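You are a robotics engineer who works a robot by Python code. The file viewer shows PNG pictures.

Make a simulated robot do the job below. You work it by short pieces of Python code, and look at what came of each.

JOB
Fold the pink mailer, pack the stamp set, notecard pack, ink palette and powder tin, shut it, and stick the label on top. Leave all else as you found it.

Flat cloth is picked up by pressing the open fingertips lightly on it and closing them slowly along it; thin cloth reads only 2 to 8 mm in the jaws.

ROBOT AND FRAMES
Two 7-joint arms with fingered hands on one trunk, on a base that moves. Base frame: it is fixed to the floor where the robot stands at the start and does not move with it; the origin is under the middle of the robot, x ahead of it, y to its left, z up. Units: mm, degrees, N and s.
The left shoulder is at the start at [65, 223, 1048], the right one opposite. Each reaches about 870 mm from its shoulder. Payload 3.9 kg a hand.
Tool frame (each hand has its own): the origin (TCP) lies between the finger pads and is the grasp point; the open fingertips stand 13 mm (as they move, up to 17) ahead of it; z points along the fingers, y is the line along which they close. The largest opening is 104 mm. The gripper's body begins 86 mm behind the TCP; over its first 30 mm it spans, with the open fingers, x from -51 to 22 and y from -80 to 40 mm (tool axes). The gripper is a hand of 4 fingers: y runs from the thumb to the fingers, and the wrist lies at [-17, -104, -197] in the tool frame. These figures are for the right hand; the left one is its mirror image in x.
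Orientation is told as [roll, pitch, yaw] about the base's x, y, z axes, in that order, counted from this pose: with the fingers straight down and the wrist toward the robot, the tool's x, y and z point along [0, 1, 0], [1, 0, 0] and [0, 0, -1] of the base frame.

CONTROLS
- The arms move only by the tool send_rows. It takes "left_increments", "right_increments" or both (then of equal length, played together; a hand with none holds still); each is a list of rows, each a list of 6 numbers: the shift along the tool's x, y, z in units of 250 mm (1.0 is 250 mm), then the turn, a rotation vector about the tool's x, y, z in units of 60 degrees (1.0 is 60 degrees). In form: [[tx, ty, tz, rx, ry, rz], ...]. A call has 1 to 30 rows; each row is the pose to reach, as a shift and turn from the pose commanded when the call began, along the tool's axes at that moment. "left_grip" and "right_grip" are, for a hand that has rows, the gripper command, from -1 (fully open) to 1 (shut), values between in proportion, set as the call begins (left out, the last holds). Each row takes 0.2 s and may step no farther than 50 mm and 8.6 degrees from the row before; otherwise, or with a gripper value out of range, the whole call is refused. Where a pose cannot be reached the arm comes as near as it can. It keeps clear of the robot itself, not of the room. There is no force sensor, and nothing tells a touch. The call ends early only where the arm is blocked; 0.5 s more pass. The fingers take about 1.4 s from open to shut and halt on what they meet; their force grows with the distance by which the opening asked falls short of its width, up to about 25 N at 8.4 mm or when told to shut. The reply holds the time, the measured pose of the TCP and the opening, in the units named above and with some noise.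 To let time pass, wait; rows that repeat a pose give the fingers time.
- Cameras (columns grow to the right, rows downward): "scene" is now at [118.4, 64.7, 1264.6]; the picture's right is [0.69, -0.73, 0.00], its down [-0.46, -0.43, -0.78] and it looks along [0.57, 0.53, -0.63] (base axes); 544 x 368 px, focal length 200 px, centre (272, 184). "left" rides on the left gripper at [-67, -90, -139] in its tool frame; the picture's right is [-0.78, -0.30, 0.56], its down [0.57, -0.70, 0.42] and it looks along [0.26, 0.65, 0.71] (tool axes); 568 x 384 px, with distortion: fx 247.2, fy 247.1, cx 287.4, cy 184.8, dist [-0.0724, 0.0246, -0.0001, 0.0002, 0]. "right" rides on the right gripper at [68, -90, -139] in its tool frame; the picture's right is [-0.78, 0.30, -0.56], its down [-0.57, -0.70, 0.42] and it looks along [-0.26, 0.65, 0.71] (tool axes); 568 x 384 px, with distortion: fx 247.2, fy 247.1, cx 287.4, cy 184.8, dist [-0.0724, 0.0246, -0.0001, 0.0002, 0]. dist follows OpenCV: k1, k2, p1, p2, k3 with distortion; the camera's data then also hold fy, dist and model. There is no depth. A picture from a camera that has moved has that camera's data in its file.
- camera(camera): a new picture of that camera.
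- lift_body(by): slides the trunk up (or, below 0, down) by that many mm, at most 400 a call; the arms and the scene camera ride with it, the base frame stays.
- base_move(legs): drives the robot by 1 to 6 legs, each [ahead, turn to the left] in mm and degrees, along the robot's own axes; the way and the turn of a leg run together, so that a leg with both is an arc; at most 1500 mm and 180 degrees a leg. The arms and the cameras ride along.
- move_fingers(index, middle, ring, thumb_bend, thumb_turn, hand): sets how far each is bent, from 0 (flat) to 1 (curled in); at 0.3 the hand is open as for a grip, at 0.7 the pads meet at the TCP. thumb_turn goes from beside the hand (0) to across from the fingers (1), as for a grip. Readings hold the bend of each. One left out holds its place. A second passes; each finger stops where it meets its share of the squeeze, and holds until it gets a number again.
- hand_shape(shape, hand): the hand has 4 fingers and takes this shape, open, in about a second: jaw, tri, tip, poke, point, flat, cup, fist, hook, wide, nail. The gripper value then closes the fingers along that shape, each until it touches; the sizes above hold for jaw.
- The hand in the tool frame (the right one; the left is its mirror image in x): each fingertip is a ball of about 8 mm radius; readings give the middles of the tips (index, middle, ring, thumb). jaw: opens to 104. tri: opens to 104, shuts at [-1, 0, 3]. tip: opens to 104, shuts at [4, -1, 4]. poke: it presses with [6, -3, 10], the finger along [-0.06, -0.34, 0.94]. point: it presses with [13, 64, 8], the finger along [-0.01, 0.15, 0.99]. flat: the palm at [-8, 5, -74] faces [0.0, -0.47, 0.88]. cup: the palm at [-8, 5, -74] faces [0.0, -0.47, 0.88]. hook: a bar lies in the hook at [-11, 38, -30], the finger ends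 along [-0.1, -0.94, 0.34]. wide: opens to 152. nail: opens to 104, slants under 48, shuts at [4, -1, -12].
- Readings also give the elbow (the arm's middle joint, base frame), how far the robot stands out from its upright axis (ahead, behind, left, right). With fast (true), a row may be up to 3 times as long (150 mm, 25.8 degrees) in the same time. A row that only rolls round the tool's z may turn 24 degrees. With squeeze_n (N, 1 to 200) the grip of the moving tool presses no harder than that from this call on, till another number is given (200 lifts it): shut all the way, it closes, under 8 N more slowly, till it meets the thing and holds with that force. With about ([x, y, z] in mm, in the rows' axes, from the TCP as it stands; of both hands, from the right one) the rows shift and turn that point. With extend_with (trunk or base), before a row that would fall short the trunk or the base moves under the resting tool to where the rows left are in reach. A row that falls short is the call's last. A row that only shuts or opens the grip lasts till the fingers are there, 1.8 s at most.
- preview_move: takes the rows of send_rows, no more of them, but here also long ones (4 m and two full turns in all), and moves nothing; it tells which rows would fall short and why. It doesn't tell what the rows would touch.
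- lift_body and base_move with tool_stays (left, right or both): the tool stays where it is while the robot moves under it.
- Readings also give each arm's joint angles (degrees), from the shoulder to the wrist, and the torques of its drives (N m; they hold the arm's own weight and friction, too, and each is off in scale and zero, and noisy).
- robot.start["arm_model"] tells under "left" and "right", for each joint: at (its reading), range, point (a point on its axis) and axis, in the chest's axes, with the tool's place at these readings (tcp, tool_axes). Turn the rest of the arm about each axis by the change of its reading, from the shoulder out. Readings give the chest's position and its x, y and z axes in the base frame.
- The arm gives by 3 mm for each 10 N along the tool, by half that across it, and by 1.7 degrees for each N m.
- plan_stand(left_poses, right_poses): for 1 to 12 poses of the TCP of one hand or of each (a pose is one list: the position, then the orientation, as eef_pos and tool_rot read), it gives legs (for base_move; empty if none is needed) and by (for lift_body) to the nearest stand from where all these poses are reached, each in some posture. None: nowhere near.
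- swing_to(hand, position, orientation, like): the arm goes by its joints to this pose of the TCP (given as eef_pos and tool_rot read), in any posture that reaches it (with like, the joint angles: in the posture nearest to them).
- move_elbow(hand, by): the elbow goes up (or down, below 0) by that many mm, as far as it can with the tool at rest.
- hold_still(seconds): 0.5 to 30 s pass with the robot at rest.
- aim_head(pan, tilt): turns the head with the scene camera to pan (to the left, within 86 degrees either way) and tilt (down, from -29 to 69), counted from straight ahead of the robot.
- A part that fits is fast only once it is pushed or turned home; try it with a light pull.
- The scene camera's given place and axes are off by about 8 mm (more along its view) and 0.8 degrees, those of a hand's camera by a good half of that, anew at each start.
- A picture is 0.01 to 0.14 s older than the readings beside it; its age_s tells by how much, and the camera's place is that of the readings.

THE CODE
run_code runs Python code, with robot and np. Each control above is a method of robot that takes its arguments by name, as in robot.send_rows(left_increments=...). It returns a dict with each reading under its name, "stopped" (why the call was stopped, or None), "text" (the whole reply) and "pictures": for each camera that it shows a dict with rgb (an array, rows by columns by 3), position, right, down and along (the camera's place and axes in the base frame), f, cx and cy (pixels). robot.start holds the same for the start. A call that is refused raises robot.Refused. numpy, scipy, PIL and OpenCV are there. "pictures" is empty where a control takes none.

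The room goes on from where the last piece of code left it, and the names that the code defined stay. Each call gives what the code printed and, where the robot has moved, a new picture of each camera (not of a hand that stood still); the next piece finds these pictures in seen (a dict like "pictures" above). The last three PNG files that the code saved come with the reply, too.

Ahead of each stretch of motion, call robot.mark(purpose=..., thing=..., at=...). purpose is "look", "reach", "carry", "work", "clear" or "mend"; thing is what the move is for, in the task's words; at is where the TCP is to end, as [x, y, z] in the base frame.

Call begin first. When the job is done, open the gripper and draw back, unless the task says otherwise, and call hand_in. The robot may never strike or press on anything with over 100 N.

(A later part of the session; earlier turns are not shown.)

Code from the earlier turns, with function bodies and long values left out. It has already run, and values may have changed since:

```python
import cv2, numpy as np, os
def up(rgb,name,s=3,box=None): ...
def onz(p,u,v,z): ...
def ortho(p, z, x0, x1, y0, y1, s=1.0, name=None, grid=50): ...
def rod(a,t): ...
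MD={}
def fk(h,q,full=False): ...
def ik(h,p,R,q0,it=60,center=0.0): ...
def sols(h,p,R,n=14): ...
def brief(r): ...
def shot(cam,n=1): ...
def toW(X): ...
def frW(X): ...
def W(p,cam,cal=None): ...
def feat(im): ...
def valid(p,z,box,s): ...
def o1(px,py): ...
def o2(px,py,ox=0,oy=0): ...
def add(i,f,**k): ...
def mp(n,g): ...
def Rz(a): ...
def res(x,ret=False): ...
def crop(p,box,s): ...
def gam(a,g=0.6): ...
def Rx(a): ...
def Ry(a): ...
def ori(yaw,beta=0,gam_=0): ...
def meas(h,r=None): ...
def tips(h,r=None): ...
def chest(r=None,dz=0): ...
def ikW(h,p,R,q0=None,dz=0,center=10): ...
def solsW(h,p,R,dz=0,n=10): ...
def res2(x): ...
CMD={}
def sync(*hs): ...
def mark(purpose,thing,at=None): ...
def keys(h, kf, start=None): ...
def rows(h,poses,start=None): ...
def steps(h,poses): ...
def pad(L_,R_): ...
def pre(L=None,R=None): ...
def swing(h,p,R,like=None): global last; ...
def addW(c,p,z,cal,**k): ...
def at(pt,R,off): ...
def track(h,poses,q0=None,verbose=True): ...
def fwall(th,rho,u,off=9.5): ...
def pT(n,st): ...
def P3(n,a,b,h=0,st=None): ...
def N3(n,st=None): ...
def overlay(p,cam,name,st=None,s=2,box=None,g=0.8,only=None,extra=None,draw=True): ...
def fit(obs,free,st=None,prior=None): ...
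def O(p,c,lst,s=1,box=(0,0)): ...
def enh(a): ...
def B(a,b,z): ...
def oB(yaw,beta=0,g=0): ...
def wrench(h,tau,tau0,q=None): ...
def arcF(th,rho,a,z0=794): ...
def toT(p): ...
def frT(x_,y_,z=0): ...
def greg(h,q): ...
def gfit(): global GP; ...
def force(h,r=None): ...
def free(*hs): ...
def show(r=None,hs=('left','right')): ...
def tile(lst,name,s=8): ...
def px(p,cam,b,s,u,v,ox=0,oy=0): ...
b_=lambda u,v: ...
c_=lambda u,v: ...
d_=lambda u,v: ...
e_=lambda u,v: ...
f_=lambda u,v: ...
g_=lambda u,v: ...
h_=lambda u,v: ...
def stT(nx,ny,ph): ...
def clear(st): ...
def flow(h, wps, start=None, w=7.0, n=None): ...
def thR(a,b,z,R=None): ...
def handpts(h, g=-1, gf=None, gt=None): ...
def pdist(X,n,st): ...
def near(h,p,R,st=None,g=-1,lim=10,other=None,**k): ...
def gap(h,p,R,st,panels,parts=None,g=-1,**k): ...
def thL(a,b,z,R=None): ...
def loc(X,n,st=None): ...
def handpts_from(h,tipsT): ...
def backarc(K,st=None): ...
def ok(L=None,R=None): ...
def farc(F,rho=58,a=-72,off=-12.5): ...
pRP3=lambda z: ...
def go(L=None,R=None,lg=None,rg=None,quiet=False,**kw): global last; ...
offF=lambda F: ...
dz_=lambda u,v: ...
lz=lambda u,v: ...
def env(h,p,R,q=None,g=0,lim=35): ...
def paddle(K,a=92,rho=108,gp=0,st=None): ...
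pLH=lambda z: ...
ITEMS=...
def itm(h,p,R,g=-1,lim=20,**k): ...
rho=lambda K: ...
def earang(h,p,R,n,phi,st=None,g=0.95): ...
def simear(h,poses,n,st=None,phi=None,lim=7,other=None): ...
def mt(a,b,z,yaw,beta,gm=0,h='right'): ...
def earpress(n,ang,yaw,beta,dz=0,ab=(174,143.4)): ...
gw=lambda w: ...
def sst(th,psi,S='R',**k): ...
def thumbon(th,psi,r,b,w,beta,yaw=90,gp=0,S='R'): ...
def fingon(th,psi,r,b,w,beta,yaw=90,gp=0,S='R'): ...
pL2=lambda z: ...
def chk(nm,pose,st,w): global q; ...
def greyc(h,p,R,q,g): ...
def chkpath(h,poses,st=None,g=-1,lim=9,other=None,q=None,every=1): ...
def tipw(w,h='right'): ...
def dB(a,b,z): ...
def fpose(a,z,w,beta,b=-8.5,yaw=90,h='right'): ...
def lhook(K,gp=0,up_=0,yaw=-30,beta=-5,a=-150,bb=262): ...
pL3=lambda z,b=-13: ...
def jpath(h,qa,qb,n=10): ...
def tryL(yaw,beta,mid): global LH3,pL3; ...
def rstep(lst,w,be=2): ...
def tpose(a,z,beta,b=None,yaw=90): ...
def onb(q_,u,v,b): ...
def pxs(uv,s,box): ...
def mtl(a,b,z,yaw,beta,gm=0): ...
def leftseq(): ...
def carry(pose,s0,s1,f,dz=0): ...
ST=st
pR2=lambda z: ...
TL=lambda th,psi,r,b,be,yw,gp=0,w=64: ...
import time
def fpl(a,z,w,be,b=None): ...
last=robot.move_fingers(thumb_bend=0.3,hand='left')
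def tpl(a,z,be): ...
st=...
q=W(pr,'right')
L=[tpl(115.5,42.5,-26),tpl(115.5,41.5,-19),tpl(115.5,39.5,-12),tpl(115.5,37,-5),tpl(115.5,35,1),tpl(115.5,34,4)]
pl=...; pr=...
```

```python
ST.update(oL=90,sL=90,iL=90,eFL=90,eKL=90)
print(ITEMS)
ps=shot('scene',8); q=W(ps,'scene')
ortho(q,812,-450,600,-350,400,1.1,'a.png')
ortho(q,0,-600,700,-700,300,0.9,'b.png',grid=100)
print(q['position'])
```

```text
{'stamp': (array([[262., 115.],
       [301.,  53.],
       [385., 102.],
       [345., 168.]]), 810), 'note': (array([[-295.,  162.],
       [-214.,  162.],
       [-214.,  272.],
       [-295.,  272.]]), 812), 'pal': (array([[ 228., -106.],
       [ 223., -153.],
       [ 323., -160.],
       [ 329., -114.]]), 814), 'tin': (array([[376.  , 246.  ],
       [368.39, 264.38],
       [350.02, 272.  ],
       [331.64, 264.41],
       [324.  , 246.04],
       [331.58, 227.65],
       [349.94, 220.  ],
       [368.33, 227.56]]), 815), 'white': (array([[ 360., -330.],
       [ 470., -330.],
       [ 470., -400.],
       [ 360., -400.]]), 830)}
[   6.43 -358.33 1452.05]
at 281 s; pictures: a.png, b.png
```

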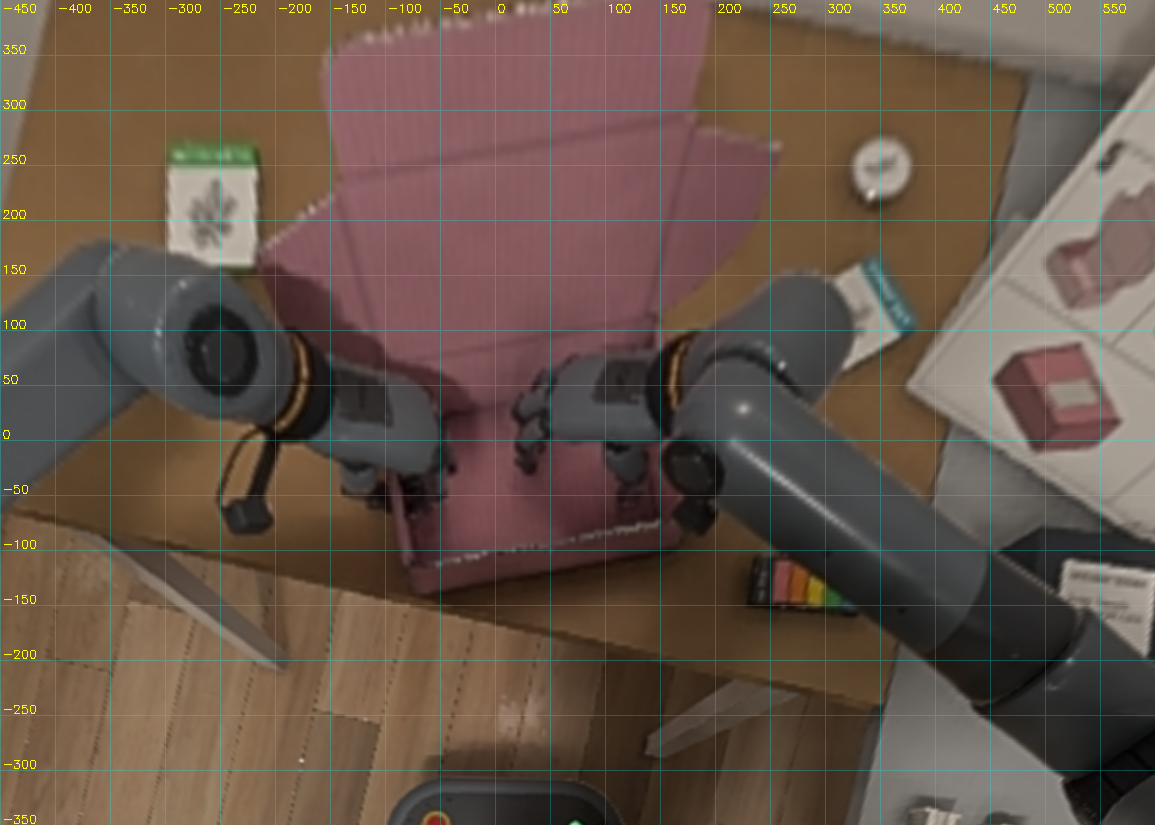

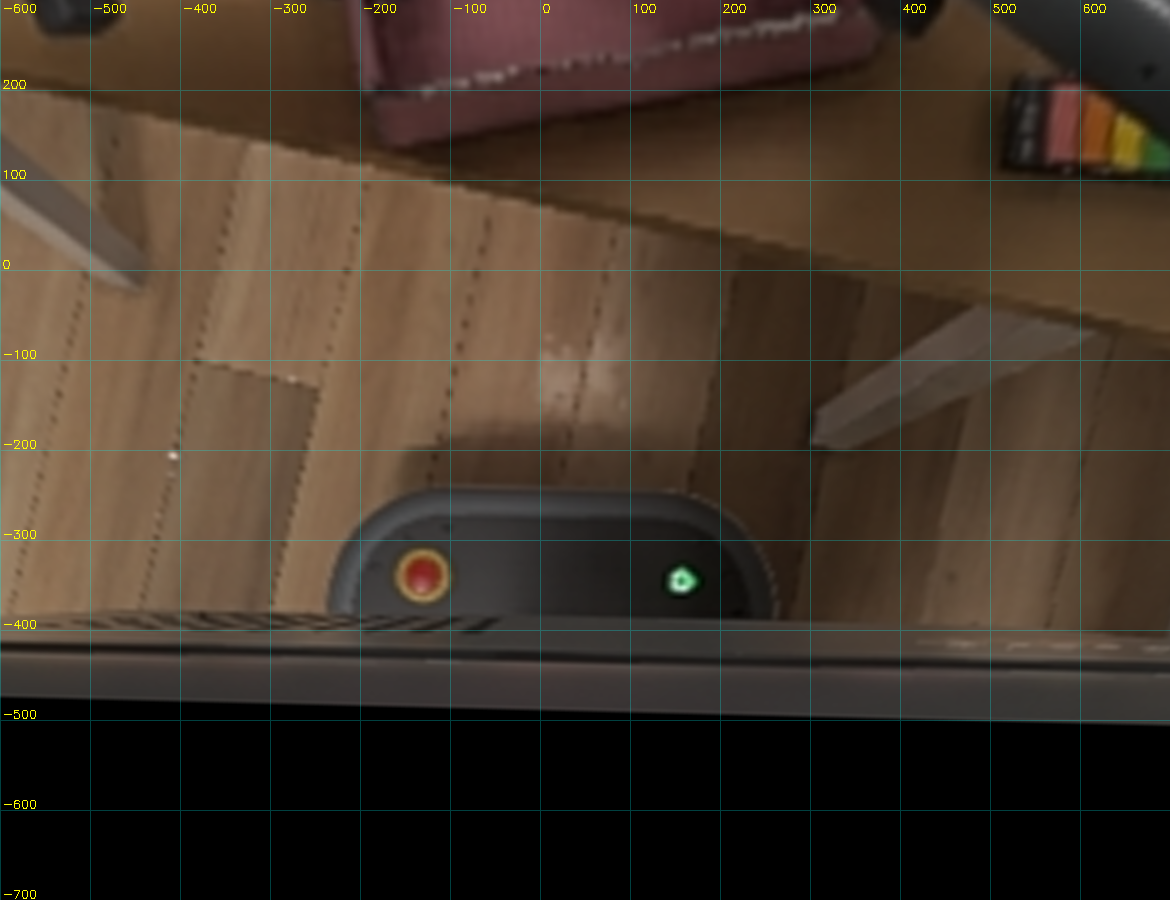

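```python
def flapp(h,phi,D,gm=72,bp=0,e=30,dep=16,st=None,lagD=0,hh=-1.5):
    st=dict(st or ST,D=D,dL=phi,dR=phi); m=1 if h=='right' else -1; n='dR' if m>0 else 'dL'
    Rp,t=pT(n,st); g=np.radians(gm+lagD)
    z=np.array([-m*np.cos(g),-np.sin(g),0]); y=np.array([0,0,-1.]); x=np.cross(y,z)
    Rt=Rp@np.array([x,y,z]).T@Rx(bp)
    a=109.5+e*0.951-dep*0.309; b=299-e*0.309-dep*0.951
    return at(Rp@np.array([m*a,b,hh])+t,Rt,[0,-0.5,3]),Rt
S0=dict(ST,u=10,v=-35,yaw=0,K=86)
p,R=flapp('right',0,0,bp=20,st=S0); print(p,R.round(2),p+R@[-17,-104,-197])
def lim(h,q): 
    rg=MD[h]['rg']; return np.minimum(q-rg[:,0],rg[:,1]-q).min()
def trk(h,poses,q0,dz=0,dv=0):
    c,A=chest(dz=dz); c=c+[0,dv,0]; q=np.array(q0,float); out=[];em=0
    for i,(p,R) in enumerate(poses):
        q,e=ik(h,A.T@(p-c),A.T@R,q,it=40 if i==0 else 12,center=5 if i==0 else 1.0); out.append(q); em=max(em,e)
    return np.array(out),em
for dz in (0,120,230):
  for b0 in (-15,0,15):
    h='right'
    path=[flapp(h,ph,D,bp=bp,st=S0) for ph,D,bp in [(0,0,b0),(15,1,b0+3),(30,3,b0*.7+10),(45,6,b0*.5+16),(60,10,b0*.3+22),(75,14,28),(92,20,32),(92,30,32),(92,40,32),(92,48,32),(92,56,32)]]
    for q0,el in solsW(h,*path[0],dz=dz,n=8):
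        Q,em=trk(h,path,q0,dz)
        print(dz,b0,round(em,1),'lim',round(min(lim(h,q) for q in Q)),Q[0].round().astype(int).tolist(),Q[6].round().astype(int).tolist(),Q[-1].round().astype(int).tolist())
```

```text
[143.9   59.31 998.95] [[-0.95 -0.11 -0.29]
 [ 0.02  0.91 -0.4 ]
 [ 0.31 -0.39 -0.87]] [ 228.27   43.3  1205.2 ]
0 -15 0.0 lim 2 [55, 76, -62, 119, -138, 47, -98] [47, 64, -54, 129, -139, 86, -17] [97, 17, -135, 126, -161, 104, 72]
0 -15 0.0 lim 9 [8, 28, -25, 126, 11, -72, 49] [-5, -3, -32, 129, -25, -97, 112] [-40, 9, -34, 119, -76, -29, 162]
0 0 0.0 lim 2 [68, 75, -75, 107, -108, 44, -120] [63, 68, -71, 128, -134, 79, -8] [97, 17, -135, 126, -161, 104, 72]
0 0 0.0 lim 2 [42, 69, -55, 125, 47, -57, 76] [24, 51, -54, 138, 15, -96, 164] [-31, 23, -40, 120, -71, -42, 170]
0 0 0.0 lim 2 [19, 35, -24, 121, 33, -82, 50] [2, 13, -36, 131, -13, -101, 126] [-31, 22, -40, 120, -71, -42, 170]
0 0 0.0 lim 2 [71, 78, -89, 126, 48, -42, 90] [28, 55, -57, 139, 18, -94, 168] [-31, 23, -40, 120, -71, -42, 170]
0 15 0.0 lim 2 [64, 68, -68, 94, -90, 56, -140] [63, 68, -71, 128, -134, 79, -8] [97, 17, -135, 126, -161, 104, 72]
0 15 0.0 lim 2 [30, 39, -25, 112, 52, -90, 49] [7, 26, -40, 134, -3, -101, 139] [-31, 23, -40, 120, -71, -42, 170]
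0 15 0.0 lim 2 [44, 61, -47, 114, 68, -70, 60] [24, 51, -54, 138, 15, -96, 164] [-31, 23, -40, 120, -71, -42, 170]
0 15 0.0 lim 2 [81, 73, -90, 116, 82, -46, 67] [29, 55, -58, 139, 18, -94, 169] [-31, 23, -40, 120, -71, -42, 170]
120 -15 0.4 lim 2 [30, 61, -50, 109, -155, 43, -105] [32, 55, -57, 119, -158, 77, -19] [81, 2, -145, 103, -162, 99, 78]
120 -15 56.3 lim 2 [8, 42, -41, 113, 3, -49, 69] [-12, 7, -34, 117, -22, -77, 124] [-43, -7, -19, 98, -93, -9, 170]
120 -15 59.8 lim 2 [-1, 21, -27, 113, 3, -54, 44] [-18, -10, -28, 115, -31, -71, 108] [-43, -8, -19, 98, -93, -9, 170]
120 -15 51.8 lim 2 [23, 58, -61, 114, 0, -44, 94] [1, 30, -46, 120, -9, -81, 146] [-43, -7, -20, 98, -92, -10, 170]
120 0 0.4 lim 2 [62, 66, -82, 98, -122, 33, -112] [45, 58, -70, 118, -154, 74, -9] [81, 2, -145, 103, -162, 99, 78]
120 0 51.8 lim 2 [39, 63, -69, 113, 31, -44, 82] [10, 42, -56, 122, -2, -81, 159] [-43, -7, -20, 98, -92, -10, 170]
120 15 0.4 lim 2 [59, 61, -77, 85, -94, 43, -142] [50, 59, -76, 118, -152, 73, -6] [81, 2, -145, 103, -162, 99, 78]
120 15 55.5 lim 2 [21, 30, -27, 102, 40, -79, 40] [-11, 9, -35, 117, -21, -78, 126] [-43, -7, -19, 98, -93, -10, 170]
230 -15 26.4 lim 2 [11, 39, -33, 92, -162, 33, -129] [49, 48, -88, 102, -162, 63, 3] [64, -1, -145, 78, -162, 90, 71]
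230 -15 126.7 lim 2 [0, 23, -33, 94, -5, -35, 54] [-19, -12, -22, 97, -33, -53, 113] [-39, -15, -8, 79, -99, -1, 170]
230 -15 170.9 lim 2 [-6, -14, 14, 90, -156, 41, 154] [28, -21, 85, 56, -162, 60, 170] [-39, -15, -8, 79, -99, -1, 170]
230 -15 128.8 lim 2 [9, 38, -50, 93, -11, -33, 82] [-13, 6, -33, 98, -26, -59, 130] [-39, -14, -8, 79, -98, -2, 170]
230 0 26.4 lim 2 [52, 54, -82, 83, -131, 25, -111] [49, 48, -88, 102, -162, 63, 3] [64, -1, -145, 78, -162, 90, 71]
230 0 123.0 lim 2 [7, 22, -30, 94, 18, -52, 39] [-18, -7, -25, 97, -31, -54, 117] [-35, 1, -23, 80, -80, -15, 170]
230 0 129.5 lim 2 [30, 50, -68, 95, 21, -36, 80] [-3, 25, -48, 101, -17, -64, 150] [-39, -14, -9, 79, -98, -2, 170]
230 15 26.4 lim 2 [52, 49, -82, 69, -92, 33, -150] [49, 48, -88, 102, -162, 63, 3] [64, -1, -145, 78, -162, 90, 71]
230 15 85.7 lim 2 [17, 22, -29, 86, 34, -66, 31] [-17, -3, -27, 97, -29, -56, 122] [-31, 3, -25, 82, -77, -17, 170]
230 15 129.6 lim 2 [48, 51, -82, 90, 57, -37, 64] [8, 36, -60, 102, -10, -65, 164] [-39, -14, -9, 79, -98, -2, 170]
230 15 129.6 lim 2 [61, 52, -100, 91, 59, -27, 74] [11, 38, -64, 103, -9, -66, 168] [-39, -14, -9, 79, -98, -2, 170]
230 15 129.6 lim 2 [31, 42, -56, 89, 49, -51, 50] [-5, 21, -44, 100, -19, -63, 146] [-39, -14, -9, 79, -98, -2, 170]
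at 281 s; pictures: none, as the robot has not moved
```

```python
def marg(h,path,q0,dz,dv):
    # follow with strong centring to find the best margin
    c,A=chest(dz=dz); c=c+[0,dv,0]; q=np.array(q0,float); out=[];em=0
    for i,(p,R) in enumerate(path):
        q,e=ik(h,A.T@(p-c),A.T@R,q,it=40 if i==0 else 16,center=8); out.append(q); em=max(em,e)
    return np.array(out),em
t0=time.time()
for dv in (-80,0):
 for dz in (-150,-75,0):
  for gm,lg_ in ((72,0),(60,0),(60,14),(45,25)):
    h='right'; b0=-10
    path=[flapp(h,ph,D,gm=gm,bp=bp,st=S0,lagD=lg_*D/56) for ph,D,bp in [(0,0,b0),(30,3,b0*.7+10),(60,10,b0*.3+22),(92,20,32),(92,38,32),(92,56,32)]]
    Q,em=marg(h,path,[8,28,-25,126,11,-72,49],dz,dv)
    print(dv,dz,gm,lg_,round(em,1),'lim',round(min(lim(h,q) for q in Q)),Q[0].round().astype(int).tolist(),Q[3].round().astype(int).tolist(),Q[-1].round().astype(int).tolist())
print(time.time()-t0)
```

```text
-80 -150 72 0 0.2 lim 5 [42, 40, -23, 114, 40, -85, 55] [44, 44, -36, 129, 38, -110, 155] [-5, 23, -41, 134, -39, -69, 142]
-80 -150 60 0 0.1 lim 7 [36, 37, -16, 115, 43, -80, 57] [29, 24, -31, 130, 3, -108, 136] [-18, 10, -36, 127, -60, -43, 146]
-80 -150 60 14 0.1 lim 3 [36, 37, -16, 115, 43, -80, 57] [33, 28, -31, 129, 13, -112, 140] [-9, 13, -38, 134, -39, -67, 132]
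-80 -150 45 25 0.1 lim 10 [29, 32, -9, 115, 47, -73, 57] [20, 10, -29, 129, -15, -100, 123] [-15, 7, -37, 132, -46, -57, 129]
-80 -75 72 0 0.1 lim 6 [32, 34, -24, 113, 31, -79, 52] [24, 17, -29, 122, 4, -109, 130] [-20, 9, -36, 123, -50, -47, 139]
-80 -75 60 0 0.0 lim 11 [27, 32, -17, 113, 36, -73, 52] [13, 8, -29, 124, -16, -95, 122] [-27, 2, -29, 115, -78, -26, 161]
-80 -75 60 14 0.1 lim 14 [27, 32, -17, 113, 36, -73, 52] [17, 9, -28, 123, -11, -101, 123] [-20, 6, -35, 124, -47, -49, 134]
-80 -75 45 25 0.0 lim 17 [21, 29, -11, 113, 43, -66, 52] [7, 4, -29, 124, -24, -85, 119] [-24, 3, -34, 122, -54, -41, 137]
-80 0 72 0 0.1 lim 14 [25, 30, -26, 109, 24, -71, 49] [12, 5, -27, 116, -12, -97, 120] [-26, 0, -29, 111, -62, -30, 146]
-80 0 60 0 35.0 lim 2 [20, 29, -20, 109, 31, -64, 48] [2, 3, -29, 118, -23, -81, 120] [-34, -14, -16, 104, -98, -7, 170]
-80 0 60 14 0.1 lim 23 [20, 29, -20, 109, 31, -64, 48] [6, 3, -28, 117, -19, -87, 119] [-26, 0, -30, 112, -57, -33, 142]
-80 0 45 25 0.1 lim 19 [16, 27, -14, 108, 42, -57, 47] [-3, 1, -29, 118, -29, -71, 120] [-29, -4, -27, 109, -68, -24, 149]
0 -150 72 0 16.1 lim 2 [33, 46, -20, 131, 41, -90, 63] [45, 52, -39, 142, 47, -113, 166] [-44, -6, -48, 142, -56, -43, 115]
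0 -150 60 0 2.4 lim 2 [26, 41, -13, 132, 43, -84, 63] [12, -4, -32, 138, -29, -111, 109] [-52, -8, -40, 135, -77, -17, 140]
0 -150 60 14 1.8 lim 2 [26, 41, -13, 132, 43, -84, 63] [13, -17, -27, 134, -37, -113, 98] [-53, -18, -53, 142, -54, -38, 100]
0 -150 45 25 2.9 lim 2 [18, 34, -6, 132, 47, -77, 63] [6, -3, -35, 140, -33, -102, 111] [-42, -2, -46, 141, -58, -42, 122]
0 -75 72 0 0.1 lim 2 [21, 37, -22, 130, 28, -85, 56] [21, 34, -39, 141, 13, -113, 148] [-36, 14, -41, 132, -62, -43, 147]
0 -75 60 0 7.6 lim 2 [15, 34, -16, 130, 33, -78, 56] [-1, 5, -36, 137, -27, -97, 118] [-45, 2, -31, 125, -92, -19, 170]
0 -75 60 14 0.1 lim 4 [15, 34, -16, 130, 33, -78, 56] [4, 4, -34, 136, -22, -104, 118] [-37, 11, -41, 133, -59, -43, 140]
0 -75 45 25 0.1 lim 5 [8, 30, -9, 130, 41, -69, 55] [-8, 1, -38, 137, -34, -85, 116] [-41, 8, -39, 131, -67, -35, 146]
0 0 72 0 0.1 lim 8 [12, 32, -25, 125, 19, -75, 51] [-3, 1, -32, 129, -23, -98, 115] [-42, 5, -33, 119, -77, -26, 160]
0 0 60 0 53.4 lim 2 [7, 31, -19, 125, 27, -68, 51] [-13, 2, -36, 130, -32, -79, 118] [-39, 14, -32, 116, -81, -28, 170]
0 0 60 14 0.2 lim 13 [7, 31, -19, 125, 27, -68, 51] [-9, 1, -35, 130, -28, -87, 116] [-42, 4, -34, 120, -71, -27, 152]
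0 0 45 25 0.0 lim 4 [2, 28, -13, 124, 38, -58, 49] [-19, 1, -37, 130, -37, -69, 119] [-42, 6, -32, 117, -84, -24, 168]
3.0124032497406006
at 281 s; pictures: none, as the robot has not moved
```

```python
def reach(h,p,R,q0,dz,dv,du=0):
    c,A=chest(dz=dz); c=c+[du,dv,0]
    q,e=ik(h,A.T@(np.array(p,float)-c),A.T@R,q0,it=60,center=8); return q.round().astype(int).tolist(),round(e)
qL=last['left_joint angles']; qR=last['right_joint angles']
for dv in (40,80,120):
  for dz in (0,-80,-160):
    print(dv,dz,'note',reach('left',(-255,212,812),ori(-90,0),qL,dz,dv),'tin',reach('right',(350,246,812),ori(0,0),qR,dz,dv),'stamp',reach('right',(323,110,812),ori(30,0),qR,dz,dv))
    print('     box',reach('left',(-35,dv+40,900),ori(-90,0),qL,dz,dv),reach('right',(55,dv+40,900),ori(90,0),qR,dz,dv),'pal',reach('right',(283,-133,812),ori(-4,0),qR,dz,dv))
```

```text
40 0 note ([60, 28, -145, 4, 25, 76, 58], 21) tin ([33, 33, -29, 61, 33, -46, 18], 0) stamp ([12, 52, -29, 96, 56, -45, -8], 0)
     box ([45, 44, -53, 78, -84, 61, 116], 0) ([43, 41, -49, 98, 82, -66, -42], 0) pal ([-41, 45, -23, 133, -10, -48, 49], 0)
40 -80 note ([63, 31, -58, 4, -64, 84, 65], 1) tin ([33, 40, -28, 74, 36, -56, 22], 0) stamp ([12, 59, -24, 106, 60, -52, -2], 0)
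     box ([51, 50, -52, 84, -80, 66, 123], 0) ([48, 45, -46, 104, 88, -70, -36], 0) pal ([-56, 144, -7, 142, -24, -47, 154], 0)
40 -160 note ([62, 44, -53, 28, -67, 86, 79], 0) tin ([37, 47, -28, 83, 42, -64, 25], 0) stamp ([15, 66, -19, 112, 67, -59, 2], 0)
     box ([60, 54, -53, 87, -74, 70, 128], 0) ([55, 49, -43, 107, 95, -75, -31], 0) pal ([-13, -21, -4, 142, -22, -102, -16], 58)
80 0 note ([51, 35, -50, 18, -70, 77, 66], 0) tin ([24, 36, -26, 75, 30, -49, 22], 0) stamp ([4, 56, -27, 104, 54, -43, -4], 0)
     box ([45, 44, -53, 78, -84, 61, 116], 0) ([43, 41, -49, 98, 82, -66, -42], 0) pal ([-49, 48, -23, 135, -17, -43, 55], 0)
80 -80 note ([50, 47, -50, 40, -69, 78, 79], 0) tin ([25, 44, -25, 86, 35, -59, 25], 0) stamp ([4, 63, -21, 114, 59, -50, 1], 0)
     box ([51, 50, -52, 84, -80, 66, 123], 0) ([48, 45, -46, 104, 88, -70, -36], 0) pal ([-60, 145, -12, 142, -36, -51, 162], 13)
80 -160 note ([54, 55, -52, 49, -65, 81, 87], 0) tin ([29, 51, -25, 94, 42, -66, 29], 0) stamp ([5, 70, -13, 120, 66, -57, 4], 0)
     box ([60, 54, -53, 87, -74, 70, 128], 0) ([55, 49, -43, 107, 95, -75, -31], 0) pal ([-15, -21, -6, 142, -26, -104, -16], 83)
120 0 note ([40, 46, -48, 43, -70, 72, 75], 0) tin ([16, 39, -24, 85, 27, -51, 25], 0) stamp ([-4, 60, -25, 111, 51, -41, -1], 0)
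     box ([45, 44, -53, 78, -84, 61, 116], 0) ([43, 41, -49, 98, 82, -66, -42], 0) pal ([-58, 50, -23, 136, -25, -37, 61], 0)
120 -80 note ([42, 55, -48, 56, -68, 75, 85], 0) tin ([17, 47, -23, 96, 33, -60, 28], 0) stamp ([-5, 67, -17, 121, 57, -48, 3], 0)
     box ([51, 50, -52, 84, -80, 66, 123], 0) ([48, 45, -46, 104, 88, -70, -36], 0) pal ([-64, 134, -16, 142, -46, -53, 157], 22)
120 -160 note ([47, 63, -49, 64, -64, 78, 91], 0) tin ([22, 56, -22, 104, 41, -67, 32], 0) stamp ([-6, 73, -6, 128, 66, -55, 6], 0)
     box ([60, 54, -53, 87, -74, 70, 128], 0) ([55, 49, -43, 107, 95, -75, -31], 0) pal ([-25, -21, -17, 142, -36, -100, -13], 108)
at 281 s; pictures: none, as the robot has not moved
```

```python
pR,RR_=CMD['right']
Rr=flow('right',[(pR+[0,0,14],None,14),(pR+[0,-3,60],None,25),(pR+[8,-6,104],ori(60),25),((200,-30,925),ori(45),36),((323,8,900),ori(30),36)])
base=tpl(114.5,40,2)
S1=dict(ST,u=8,v=45,yaw=4.0)
pw0=base[0]; pw1=np.array([-106.5,34,base[0][2]])
n=len(Rr); L=[]
for i in range(n):
    if i<2: L.append(tpl(115,37+3*i,3-i)); continue
    f=np.clip((i-4)/(n-5),0,1); f=f*f*(3-2*f)
    L.append((pw0*(1-f)+pw1*f,Rz(-6.6*f)@base[1]))
print(n,[p.round().tolist() for p,R in L[::3]])
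sts=[dict(ST,u=ST['u']+(10-ST['u'])*f,v=ST['v']+(45-ST['v'])*f,yaw=10.6*(1-f)) for f in [np.clip((i-4)/(n-5),0,1) for i in range(n)]]
chkpath('right',Rr,st=sts,g=-0.4,lim=14,other=[(p,R,0.8) for p,R in L])
print(ok(L=L,R=Rr))
```

```text
13 [[-81.0, -68.0, 840.0], [-81.0, -68.0, 843.0], [-85.0, -52.0, 843.0], [-98.0, 2.0, 843.0], [-106.0, 34.0, 843.0]]
0 [47 -5 17] [17, 41, -47, 113, 49, -55, -15] idx/B+:5 mid/B+:5 rng/B+:8 th/B+:7 idx/table:8 mid/table:8 rng/table:11 th/table:10   
1 [47 -6 39] [17, 43, -46, 116, 50, -57, -14]    
2 [46 -8 63] [18, 44, -44, 119, 51, -60, -12]    
3 [ 48 -10  89] [17, 45, -42, 124, 49, -63, -7]    
4 [ 54 -13 107] [17, 46, -40, 126, 48, -64, -2]    
5 [ 70 -15 113] [15, 48, -38, 128, 47, -65, 0]    
6 [ 99 -19 118] [12, 51, -34, 130, 48, -64, 1]    
7 [135 -23 121] [8, 55, -29, 131, 51, -62, 2]    
8 [168 -26 122] [4, 58, -24, 131, 53, -60, 2]    
9 [199 -26 120] [1, 60, -21, 129, 54, -58, 2]    
10 [231 -23 115] [-1, 61, -18, 127, 55, -57, 1]    
11 [263 -18 107] [-2, 62, -16, 123, 56, -55, 1]    
12 [296 -11  97] [-2, 61, -15, 119, 57, -53, 0]    
steps {'left': (np.float64(19.3), np.float64(1.2)), 'right': (np.float64(36.0), np.float64(3.8))} 13
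every row is in reach
left fingertips at the last pose, as now bent (base frame): [[621.0, 423.0, 841.0], [615.0, 440.0, 842.0], [605.0, 457.0, 845.0], [600.0, 420.0, 841.0]]
right fingertips at the last pose, as now bent (base frame): [[972.0, 597.0, 896.0], [983.0, 616.0, 897.0], [996.0, 634.0, 899.0], [1052.0, 555.0, 897.0]]
True
at 281 s; pictures: scene
```

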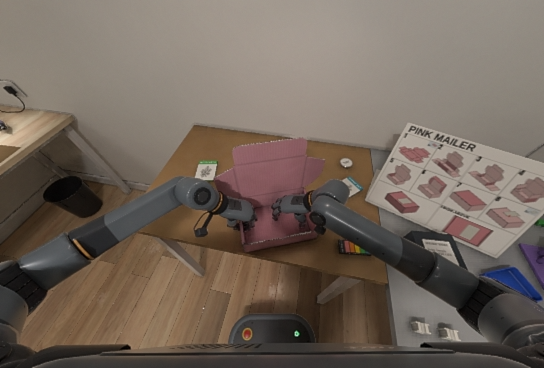

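```python
mark('carry','slide the mailer in from the table edge',L[-1][0])
go(L=L,R=Rr)
ps=shot('scene',4); q=W(ps,'scene')
S1=dict(ST,u=10,v=45,yaw=0)
overlay(ps,'scene','s.png',st=S1,s=4,box=(150,90,440,310))
pr=shot('right',2); overlay(pr,'right','r.png',st=S1,s=2)
pl=shot('left',2); overlay(pl,'left','l.png',st=S1,s=2)
```

```text
t 285.0 stopped: None
  left [-104.5   33.1  845. ] err [ 2.  -0.9  2. ] [-0.1 -0.4  0.4] w 9.3 q [32, 45, -42, 77, -91, 63, 111] F [-0.8  1.7 -4.3]
  right [322.8   8.8 899.9] err [-0.2  0.8 -0.1] [-0.1  0.2  0.3] w 71.3 q [-3, 59, -13, 118, 57, -55, -2] F [ 0.5 -1.9  1.5]
at 285 s; pictures: scene, right, left, s.png, r.png, l.png
```

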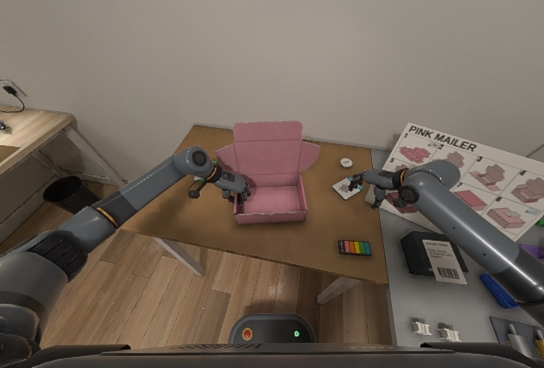

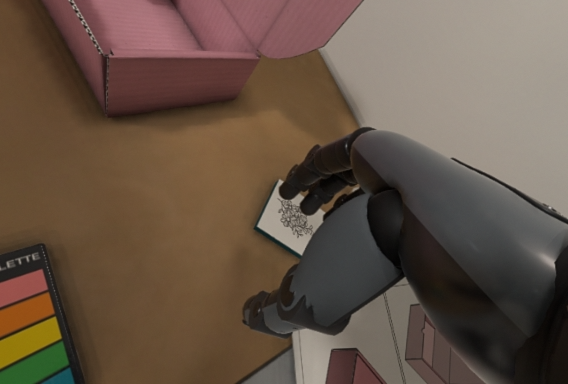

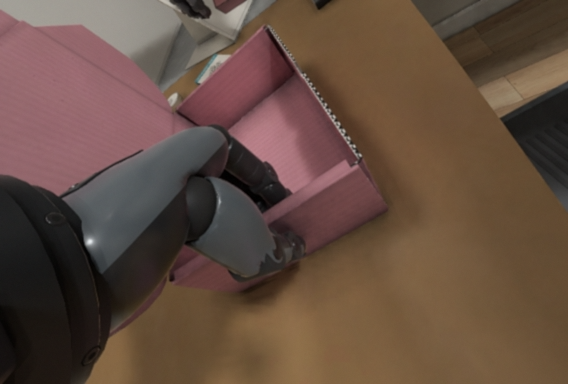

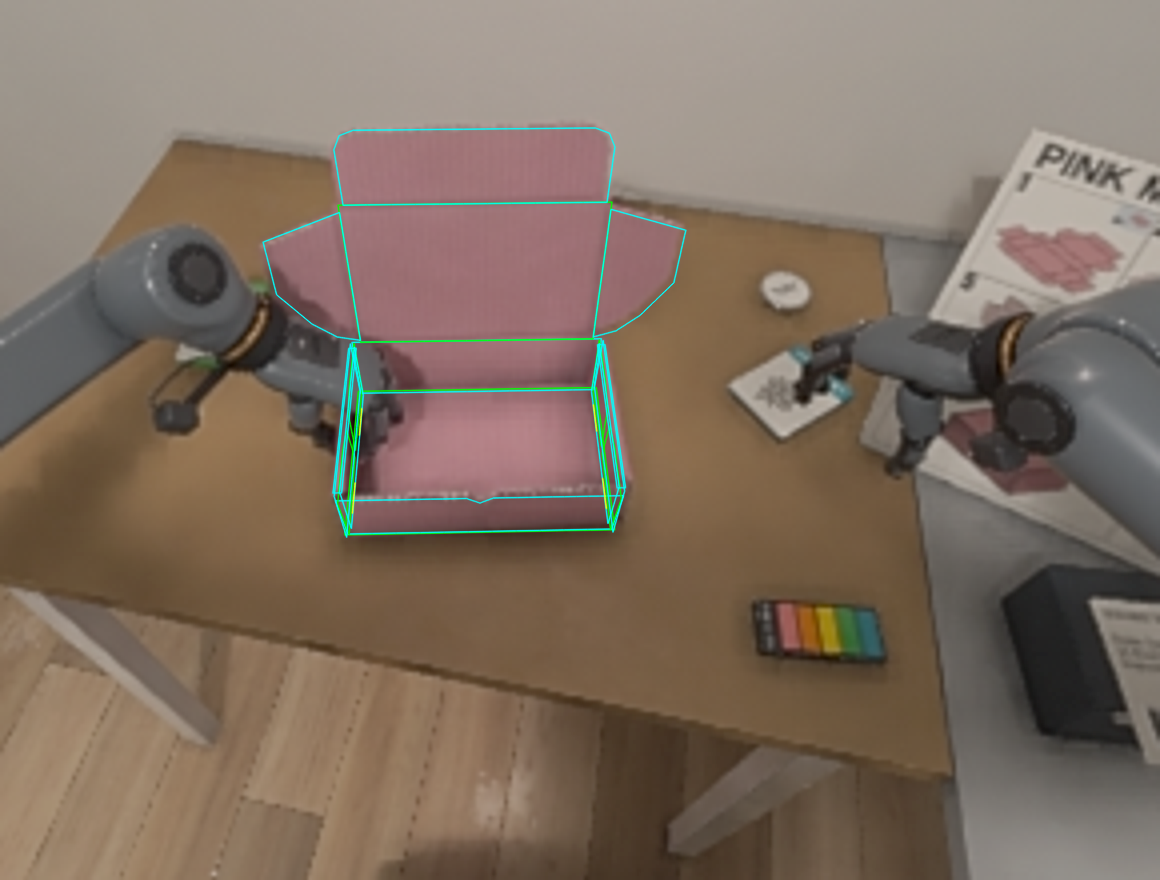

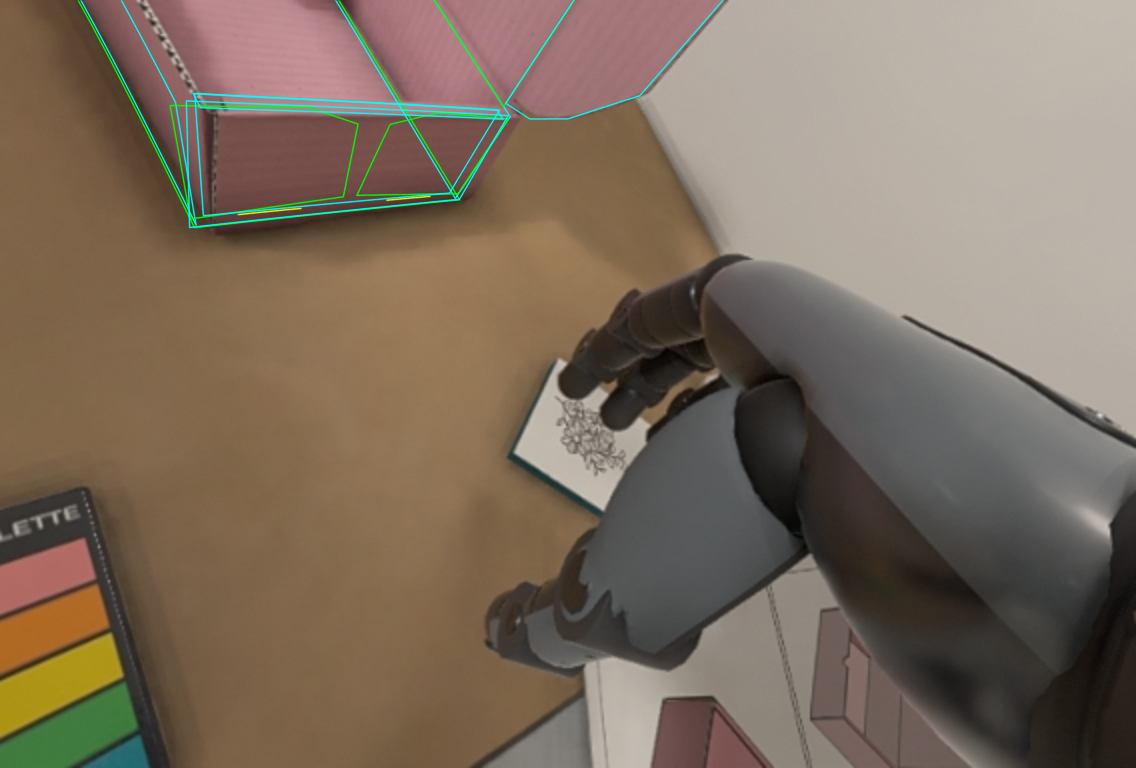

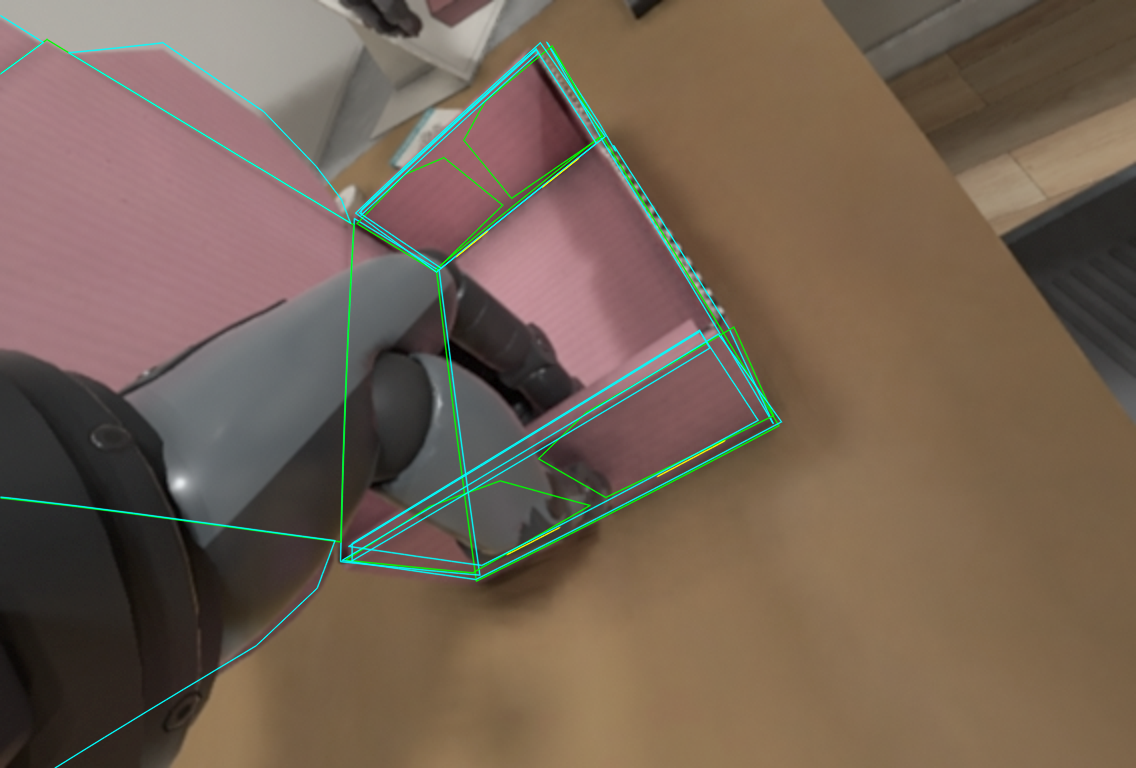

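```python
ST.update(u=12,v=47,yaw=0.5,F=88,K=86)
pL,RL=CMD['left']
L=flow('left',[(pL+[0,0,3],None,3),(pL+[0,0,22],None,19),(pL+[-4,-2,55],ori(-88,0),24),((-165,35,915),ori(-90,0),30),((-235,62,910),ori(-90,0),36),((-256,108,895),ori(-90,0),28)])
chkpath('left',L,g=list(np.maximum(gw(98),0.8-0.28*np.arange(1,len(L)+1))),lim=20)
if ok(L=L):
    mark('clear','let go of the mailer wall and head for the notecard pack',L[-1][0])
    go(L=L,R=[CMD['right']],lg=gw(98),rg=gw(96))
    ps=shot('scene',6); overlay(ps,'scene','s.png',s=7,box=(205,120,375,240),draw=False,g=.7)
    pl=shot('left',2); overlay(pl,'left','l.png',s=2)
```

```text
0 [-119  -12   43] [32, 46, -43, 77, -90, 63, 110] idx/eFL+:10 mid/eFL+:10 th/eFL-:13 thP/eFL-:17 mid/eKL+:10 rng/eKL+:8 idx/oL+:13 mid/oL+:11 rng/oL+:10 th/oL-:10 thP/oL-:14 idx/sL+:19 mid/sL+:18 rng/sL+:16 th/sL+:18 thP/sL+:16 idx/iL-:6 mid/iL-:4 rng/iL-:3 rngP/iL-:20 th/iL+:17   
1 [-119  -12   62] [33, 47, -42, 79, -90, 65, 113] idx/eFL+:17 mid/eFL+:17 th/eFL-:20 mid/eKL+:17 rng/eKL+:15 idx/oL+:20 mid/oL+:19 rng/oL+:17 th/oL-:17 idx/sL+:18 mid/sL+:17 rng/sL+:15 idx/iL-:13 mid/iL-:12 rng/iL-:10   
2 [-120  -13   80] [33, 49, -41, 81, -88, 66, 112] mid/sL-:20 rng/sL-:19 idx/iL-:19 mid/iL-:18 rng/iL-:18   
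3 [-123  -14   95] [33, 50, -40, 82, -86, 67, 112]    
4 [-144  -13  106] [33, 52, -39, 82, -84, 69, 109]    
5 [-177  -10  112] [32, 55, -37, 81, -80, 71, 104]    
6 [-203   -5  111] [31, 57, -37, 79, -78, 73, 101]    
7 [-228    5  110] [32, 57, -36, 74, -77, 74, 97]    
8 [-247   17  107] [34, 57, -37, 69, -76, 76, 93]    
9 [-259   36  101] [37, 54, -38, 62, -76, 78, 89]    
10 [-268   63   92] [42, 50, -40, 51, -76, 79, 84]    
steps {'left': (np.float64(33.2), np.float64(1.4))} 11
every row is in reach
left fingertips at the last pose, as now bent (base frame): [[455.0, 428.0, 892.0], [449.0, 445.0, 893.0], [442.0, 463.0, 896.0], [434.0, 426.0, 892.0]]
t 288.3 stopped: None
  left [-255.1  108.5  893.6] err [ 0.9  0.5 -1.4] [-0.1 -0.2  0.5] w 97.2 q [41, 49, -36, 51, -79, 80, 85] F [-0.  -0.8  0.2]
  right [323.9   8.5 898.4] err [ 0.9  0.5 -1.6] [-0.1  0.2  0.3] w 93.6 q [-3, 59, -13, 118, 57, -55, -2] F [-0.2 -2.   1.2]
at 288 s; pictures: scene, right, left, s.png, l.png
```

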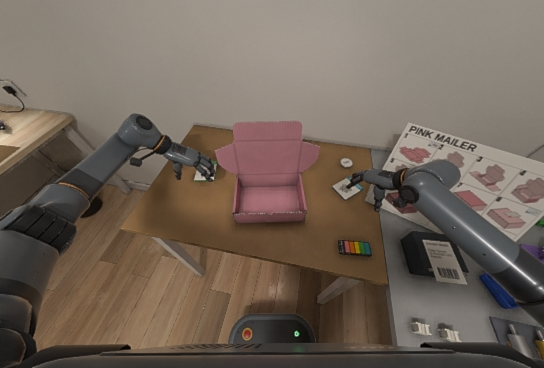

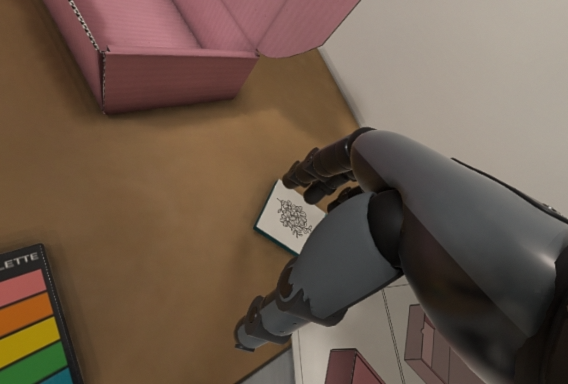

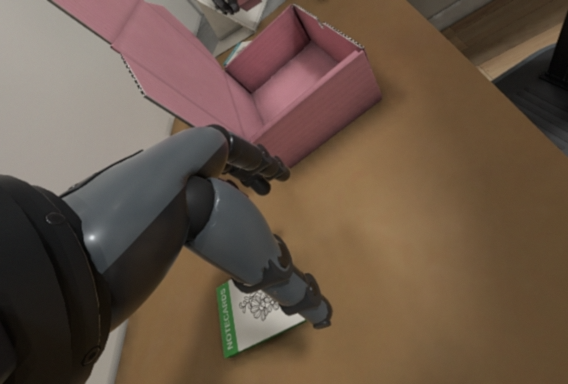

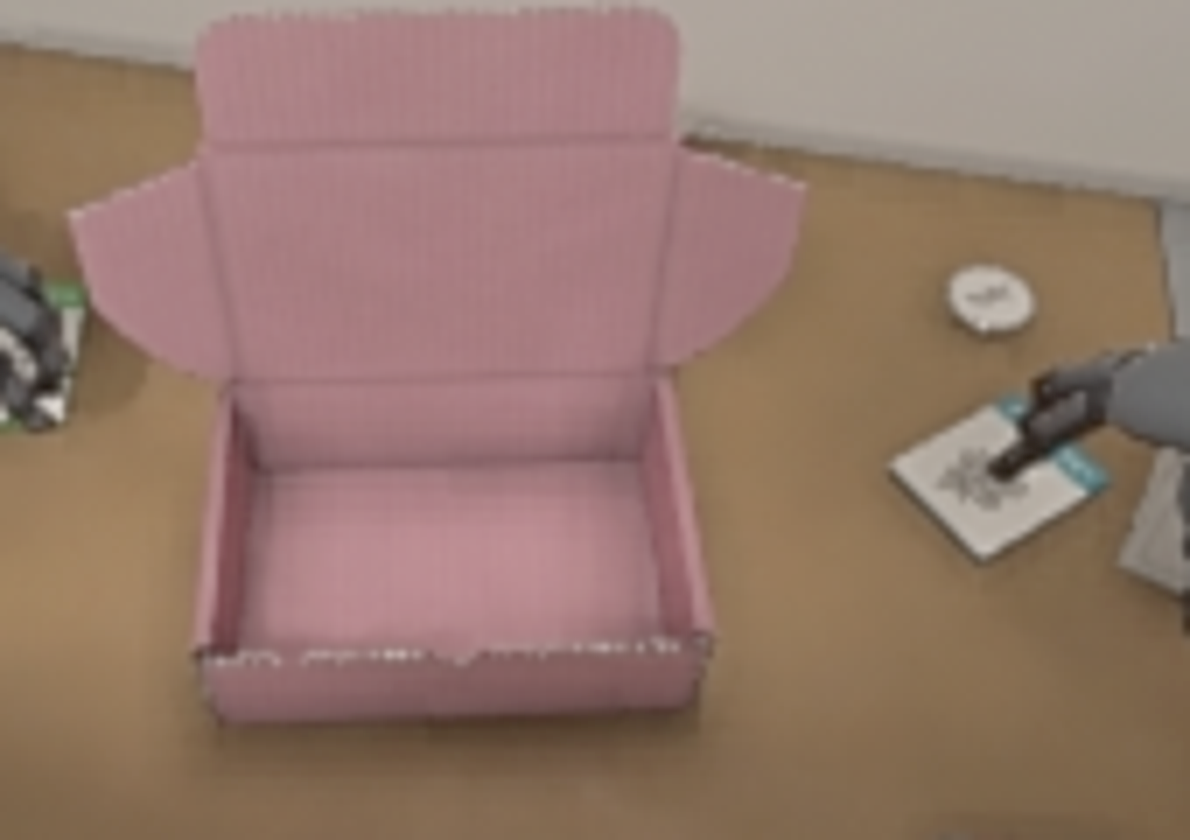

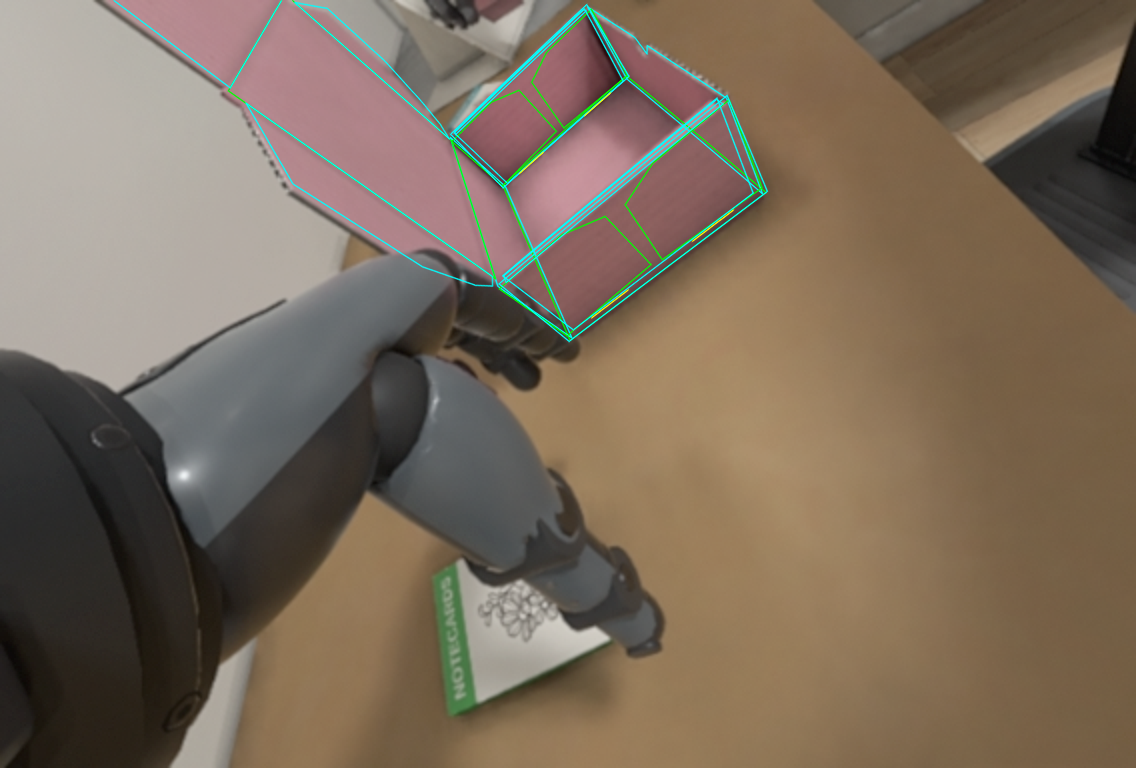

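```python
pre_l=shot('left',4); pre_r=shot('right',4); pre_s=shot('scene',6)
for h in('left','right'):
    for d in (0,50,100):
        p,R=CMD[h]; print(h,d,near(h,p+[0,d,0],R,g=-0.9,lim=30),env(h,p+[0,d,0],R,None,g=-0.9,lim=60))
print(toW(last['right_elbow']),toW(last['left_elbow']))
mark('reach','stamp set and notecard pack',(323,108,900))
last=robot.base_move(legs=[[100,0]]); sync('left'); sync('right'); show(); print(toW([*last['robot x, y, heading'][:2],0]),last['robot x, y, heading'],last['chest position'])
ps=shot('scene',6); pl=shot('left',4); pr=shot('right',4)
overlay(ps,'scene','s.png',s=4,box=(130,90,430,320))
up(pl['rgb'],'l.png',2); up(pr['rgb'],'r.png',2)
```

```text
left 0 mid/dL-:30 midP/dL-:30 
left 50  
left 100  
right 0  
right 50  
right 100  th/card:52
[ 478.96 -413.23 1100.7 ] [-389.66 -214.31 1130.6 ]
t 289.9 stopped: None
  left [-254.8  209.3  891.5] err [0. 0. 0.] [0. 0. 0.] w 97.2 q [41, 49, -36, 51, -79, 80, 85] F [ 0.3 -1.   0.1]
  right [324.  111.5 898. ] err [0. 0. 0.] [0. 0. 0.] w 93.6 q [-3, 59, -13, 118, 57, -55, -2] F [-0.4 -2.1  0.7]
[  12.5  -385.16    0.  ] [893.1, 94.7, 113.3] [893.4, 91.3, 1258.0]
at 290 s; pictures: scene, right, left, s.png, l.png, r.png
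```

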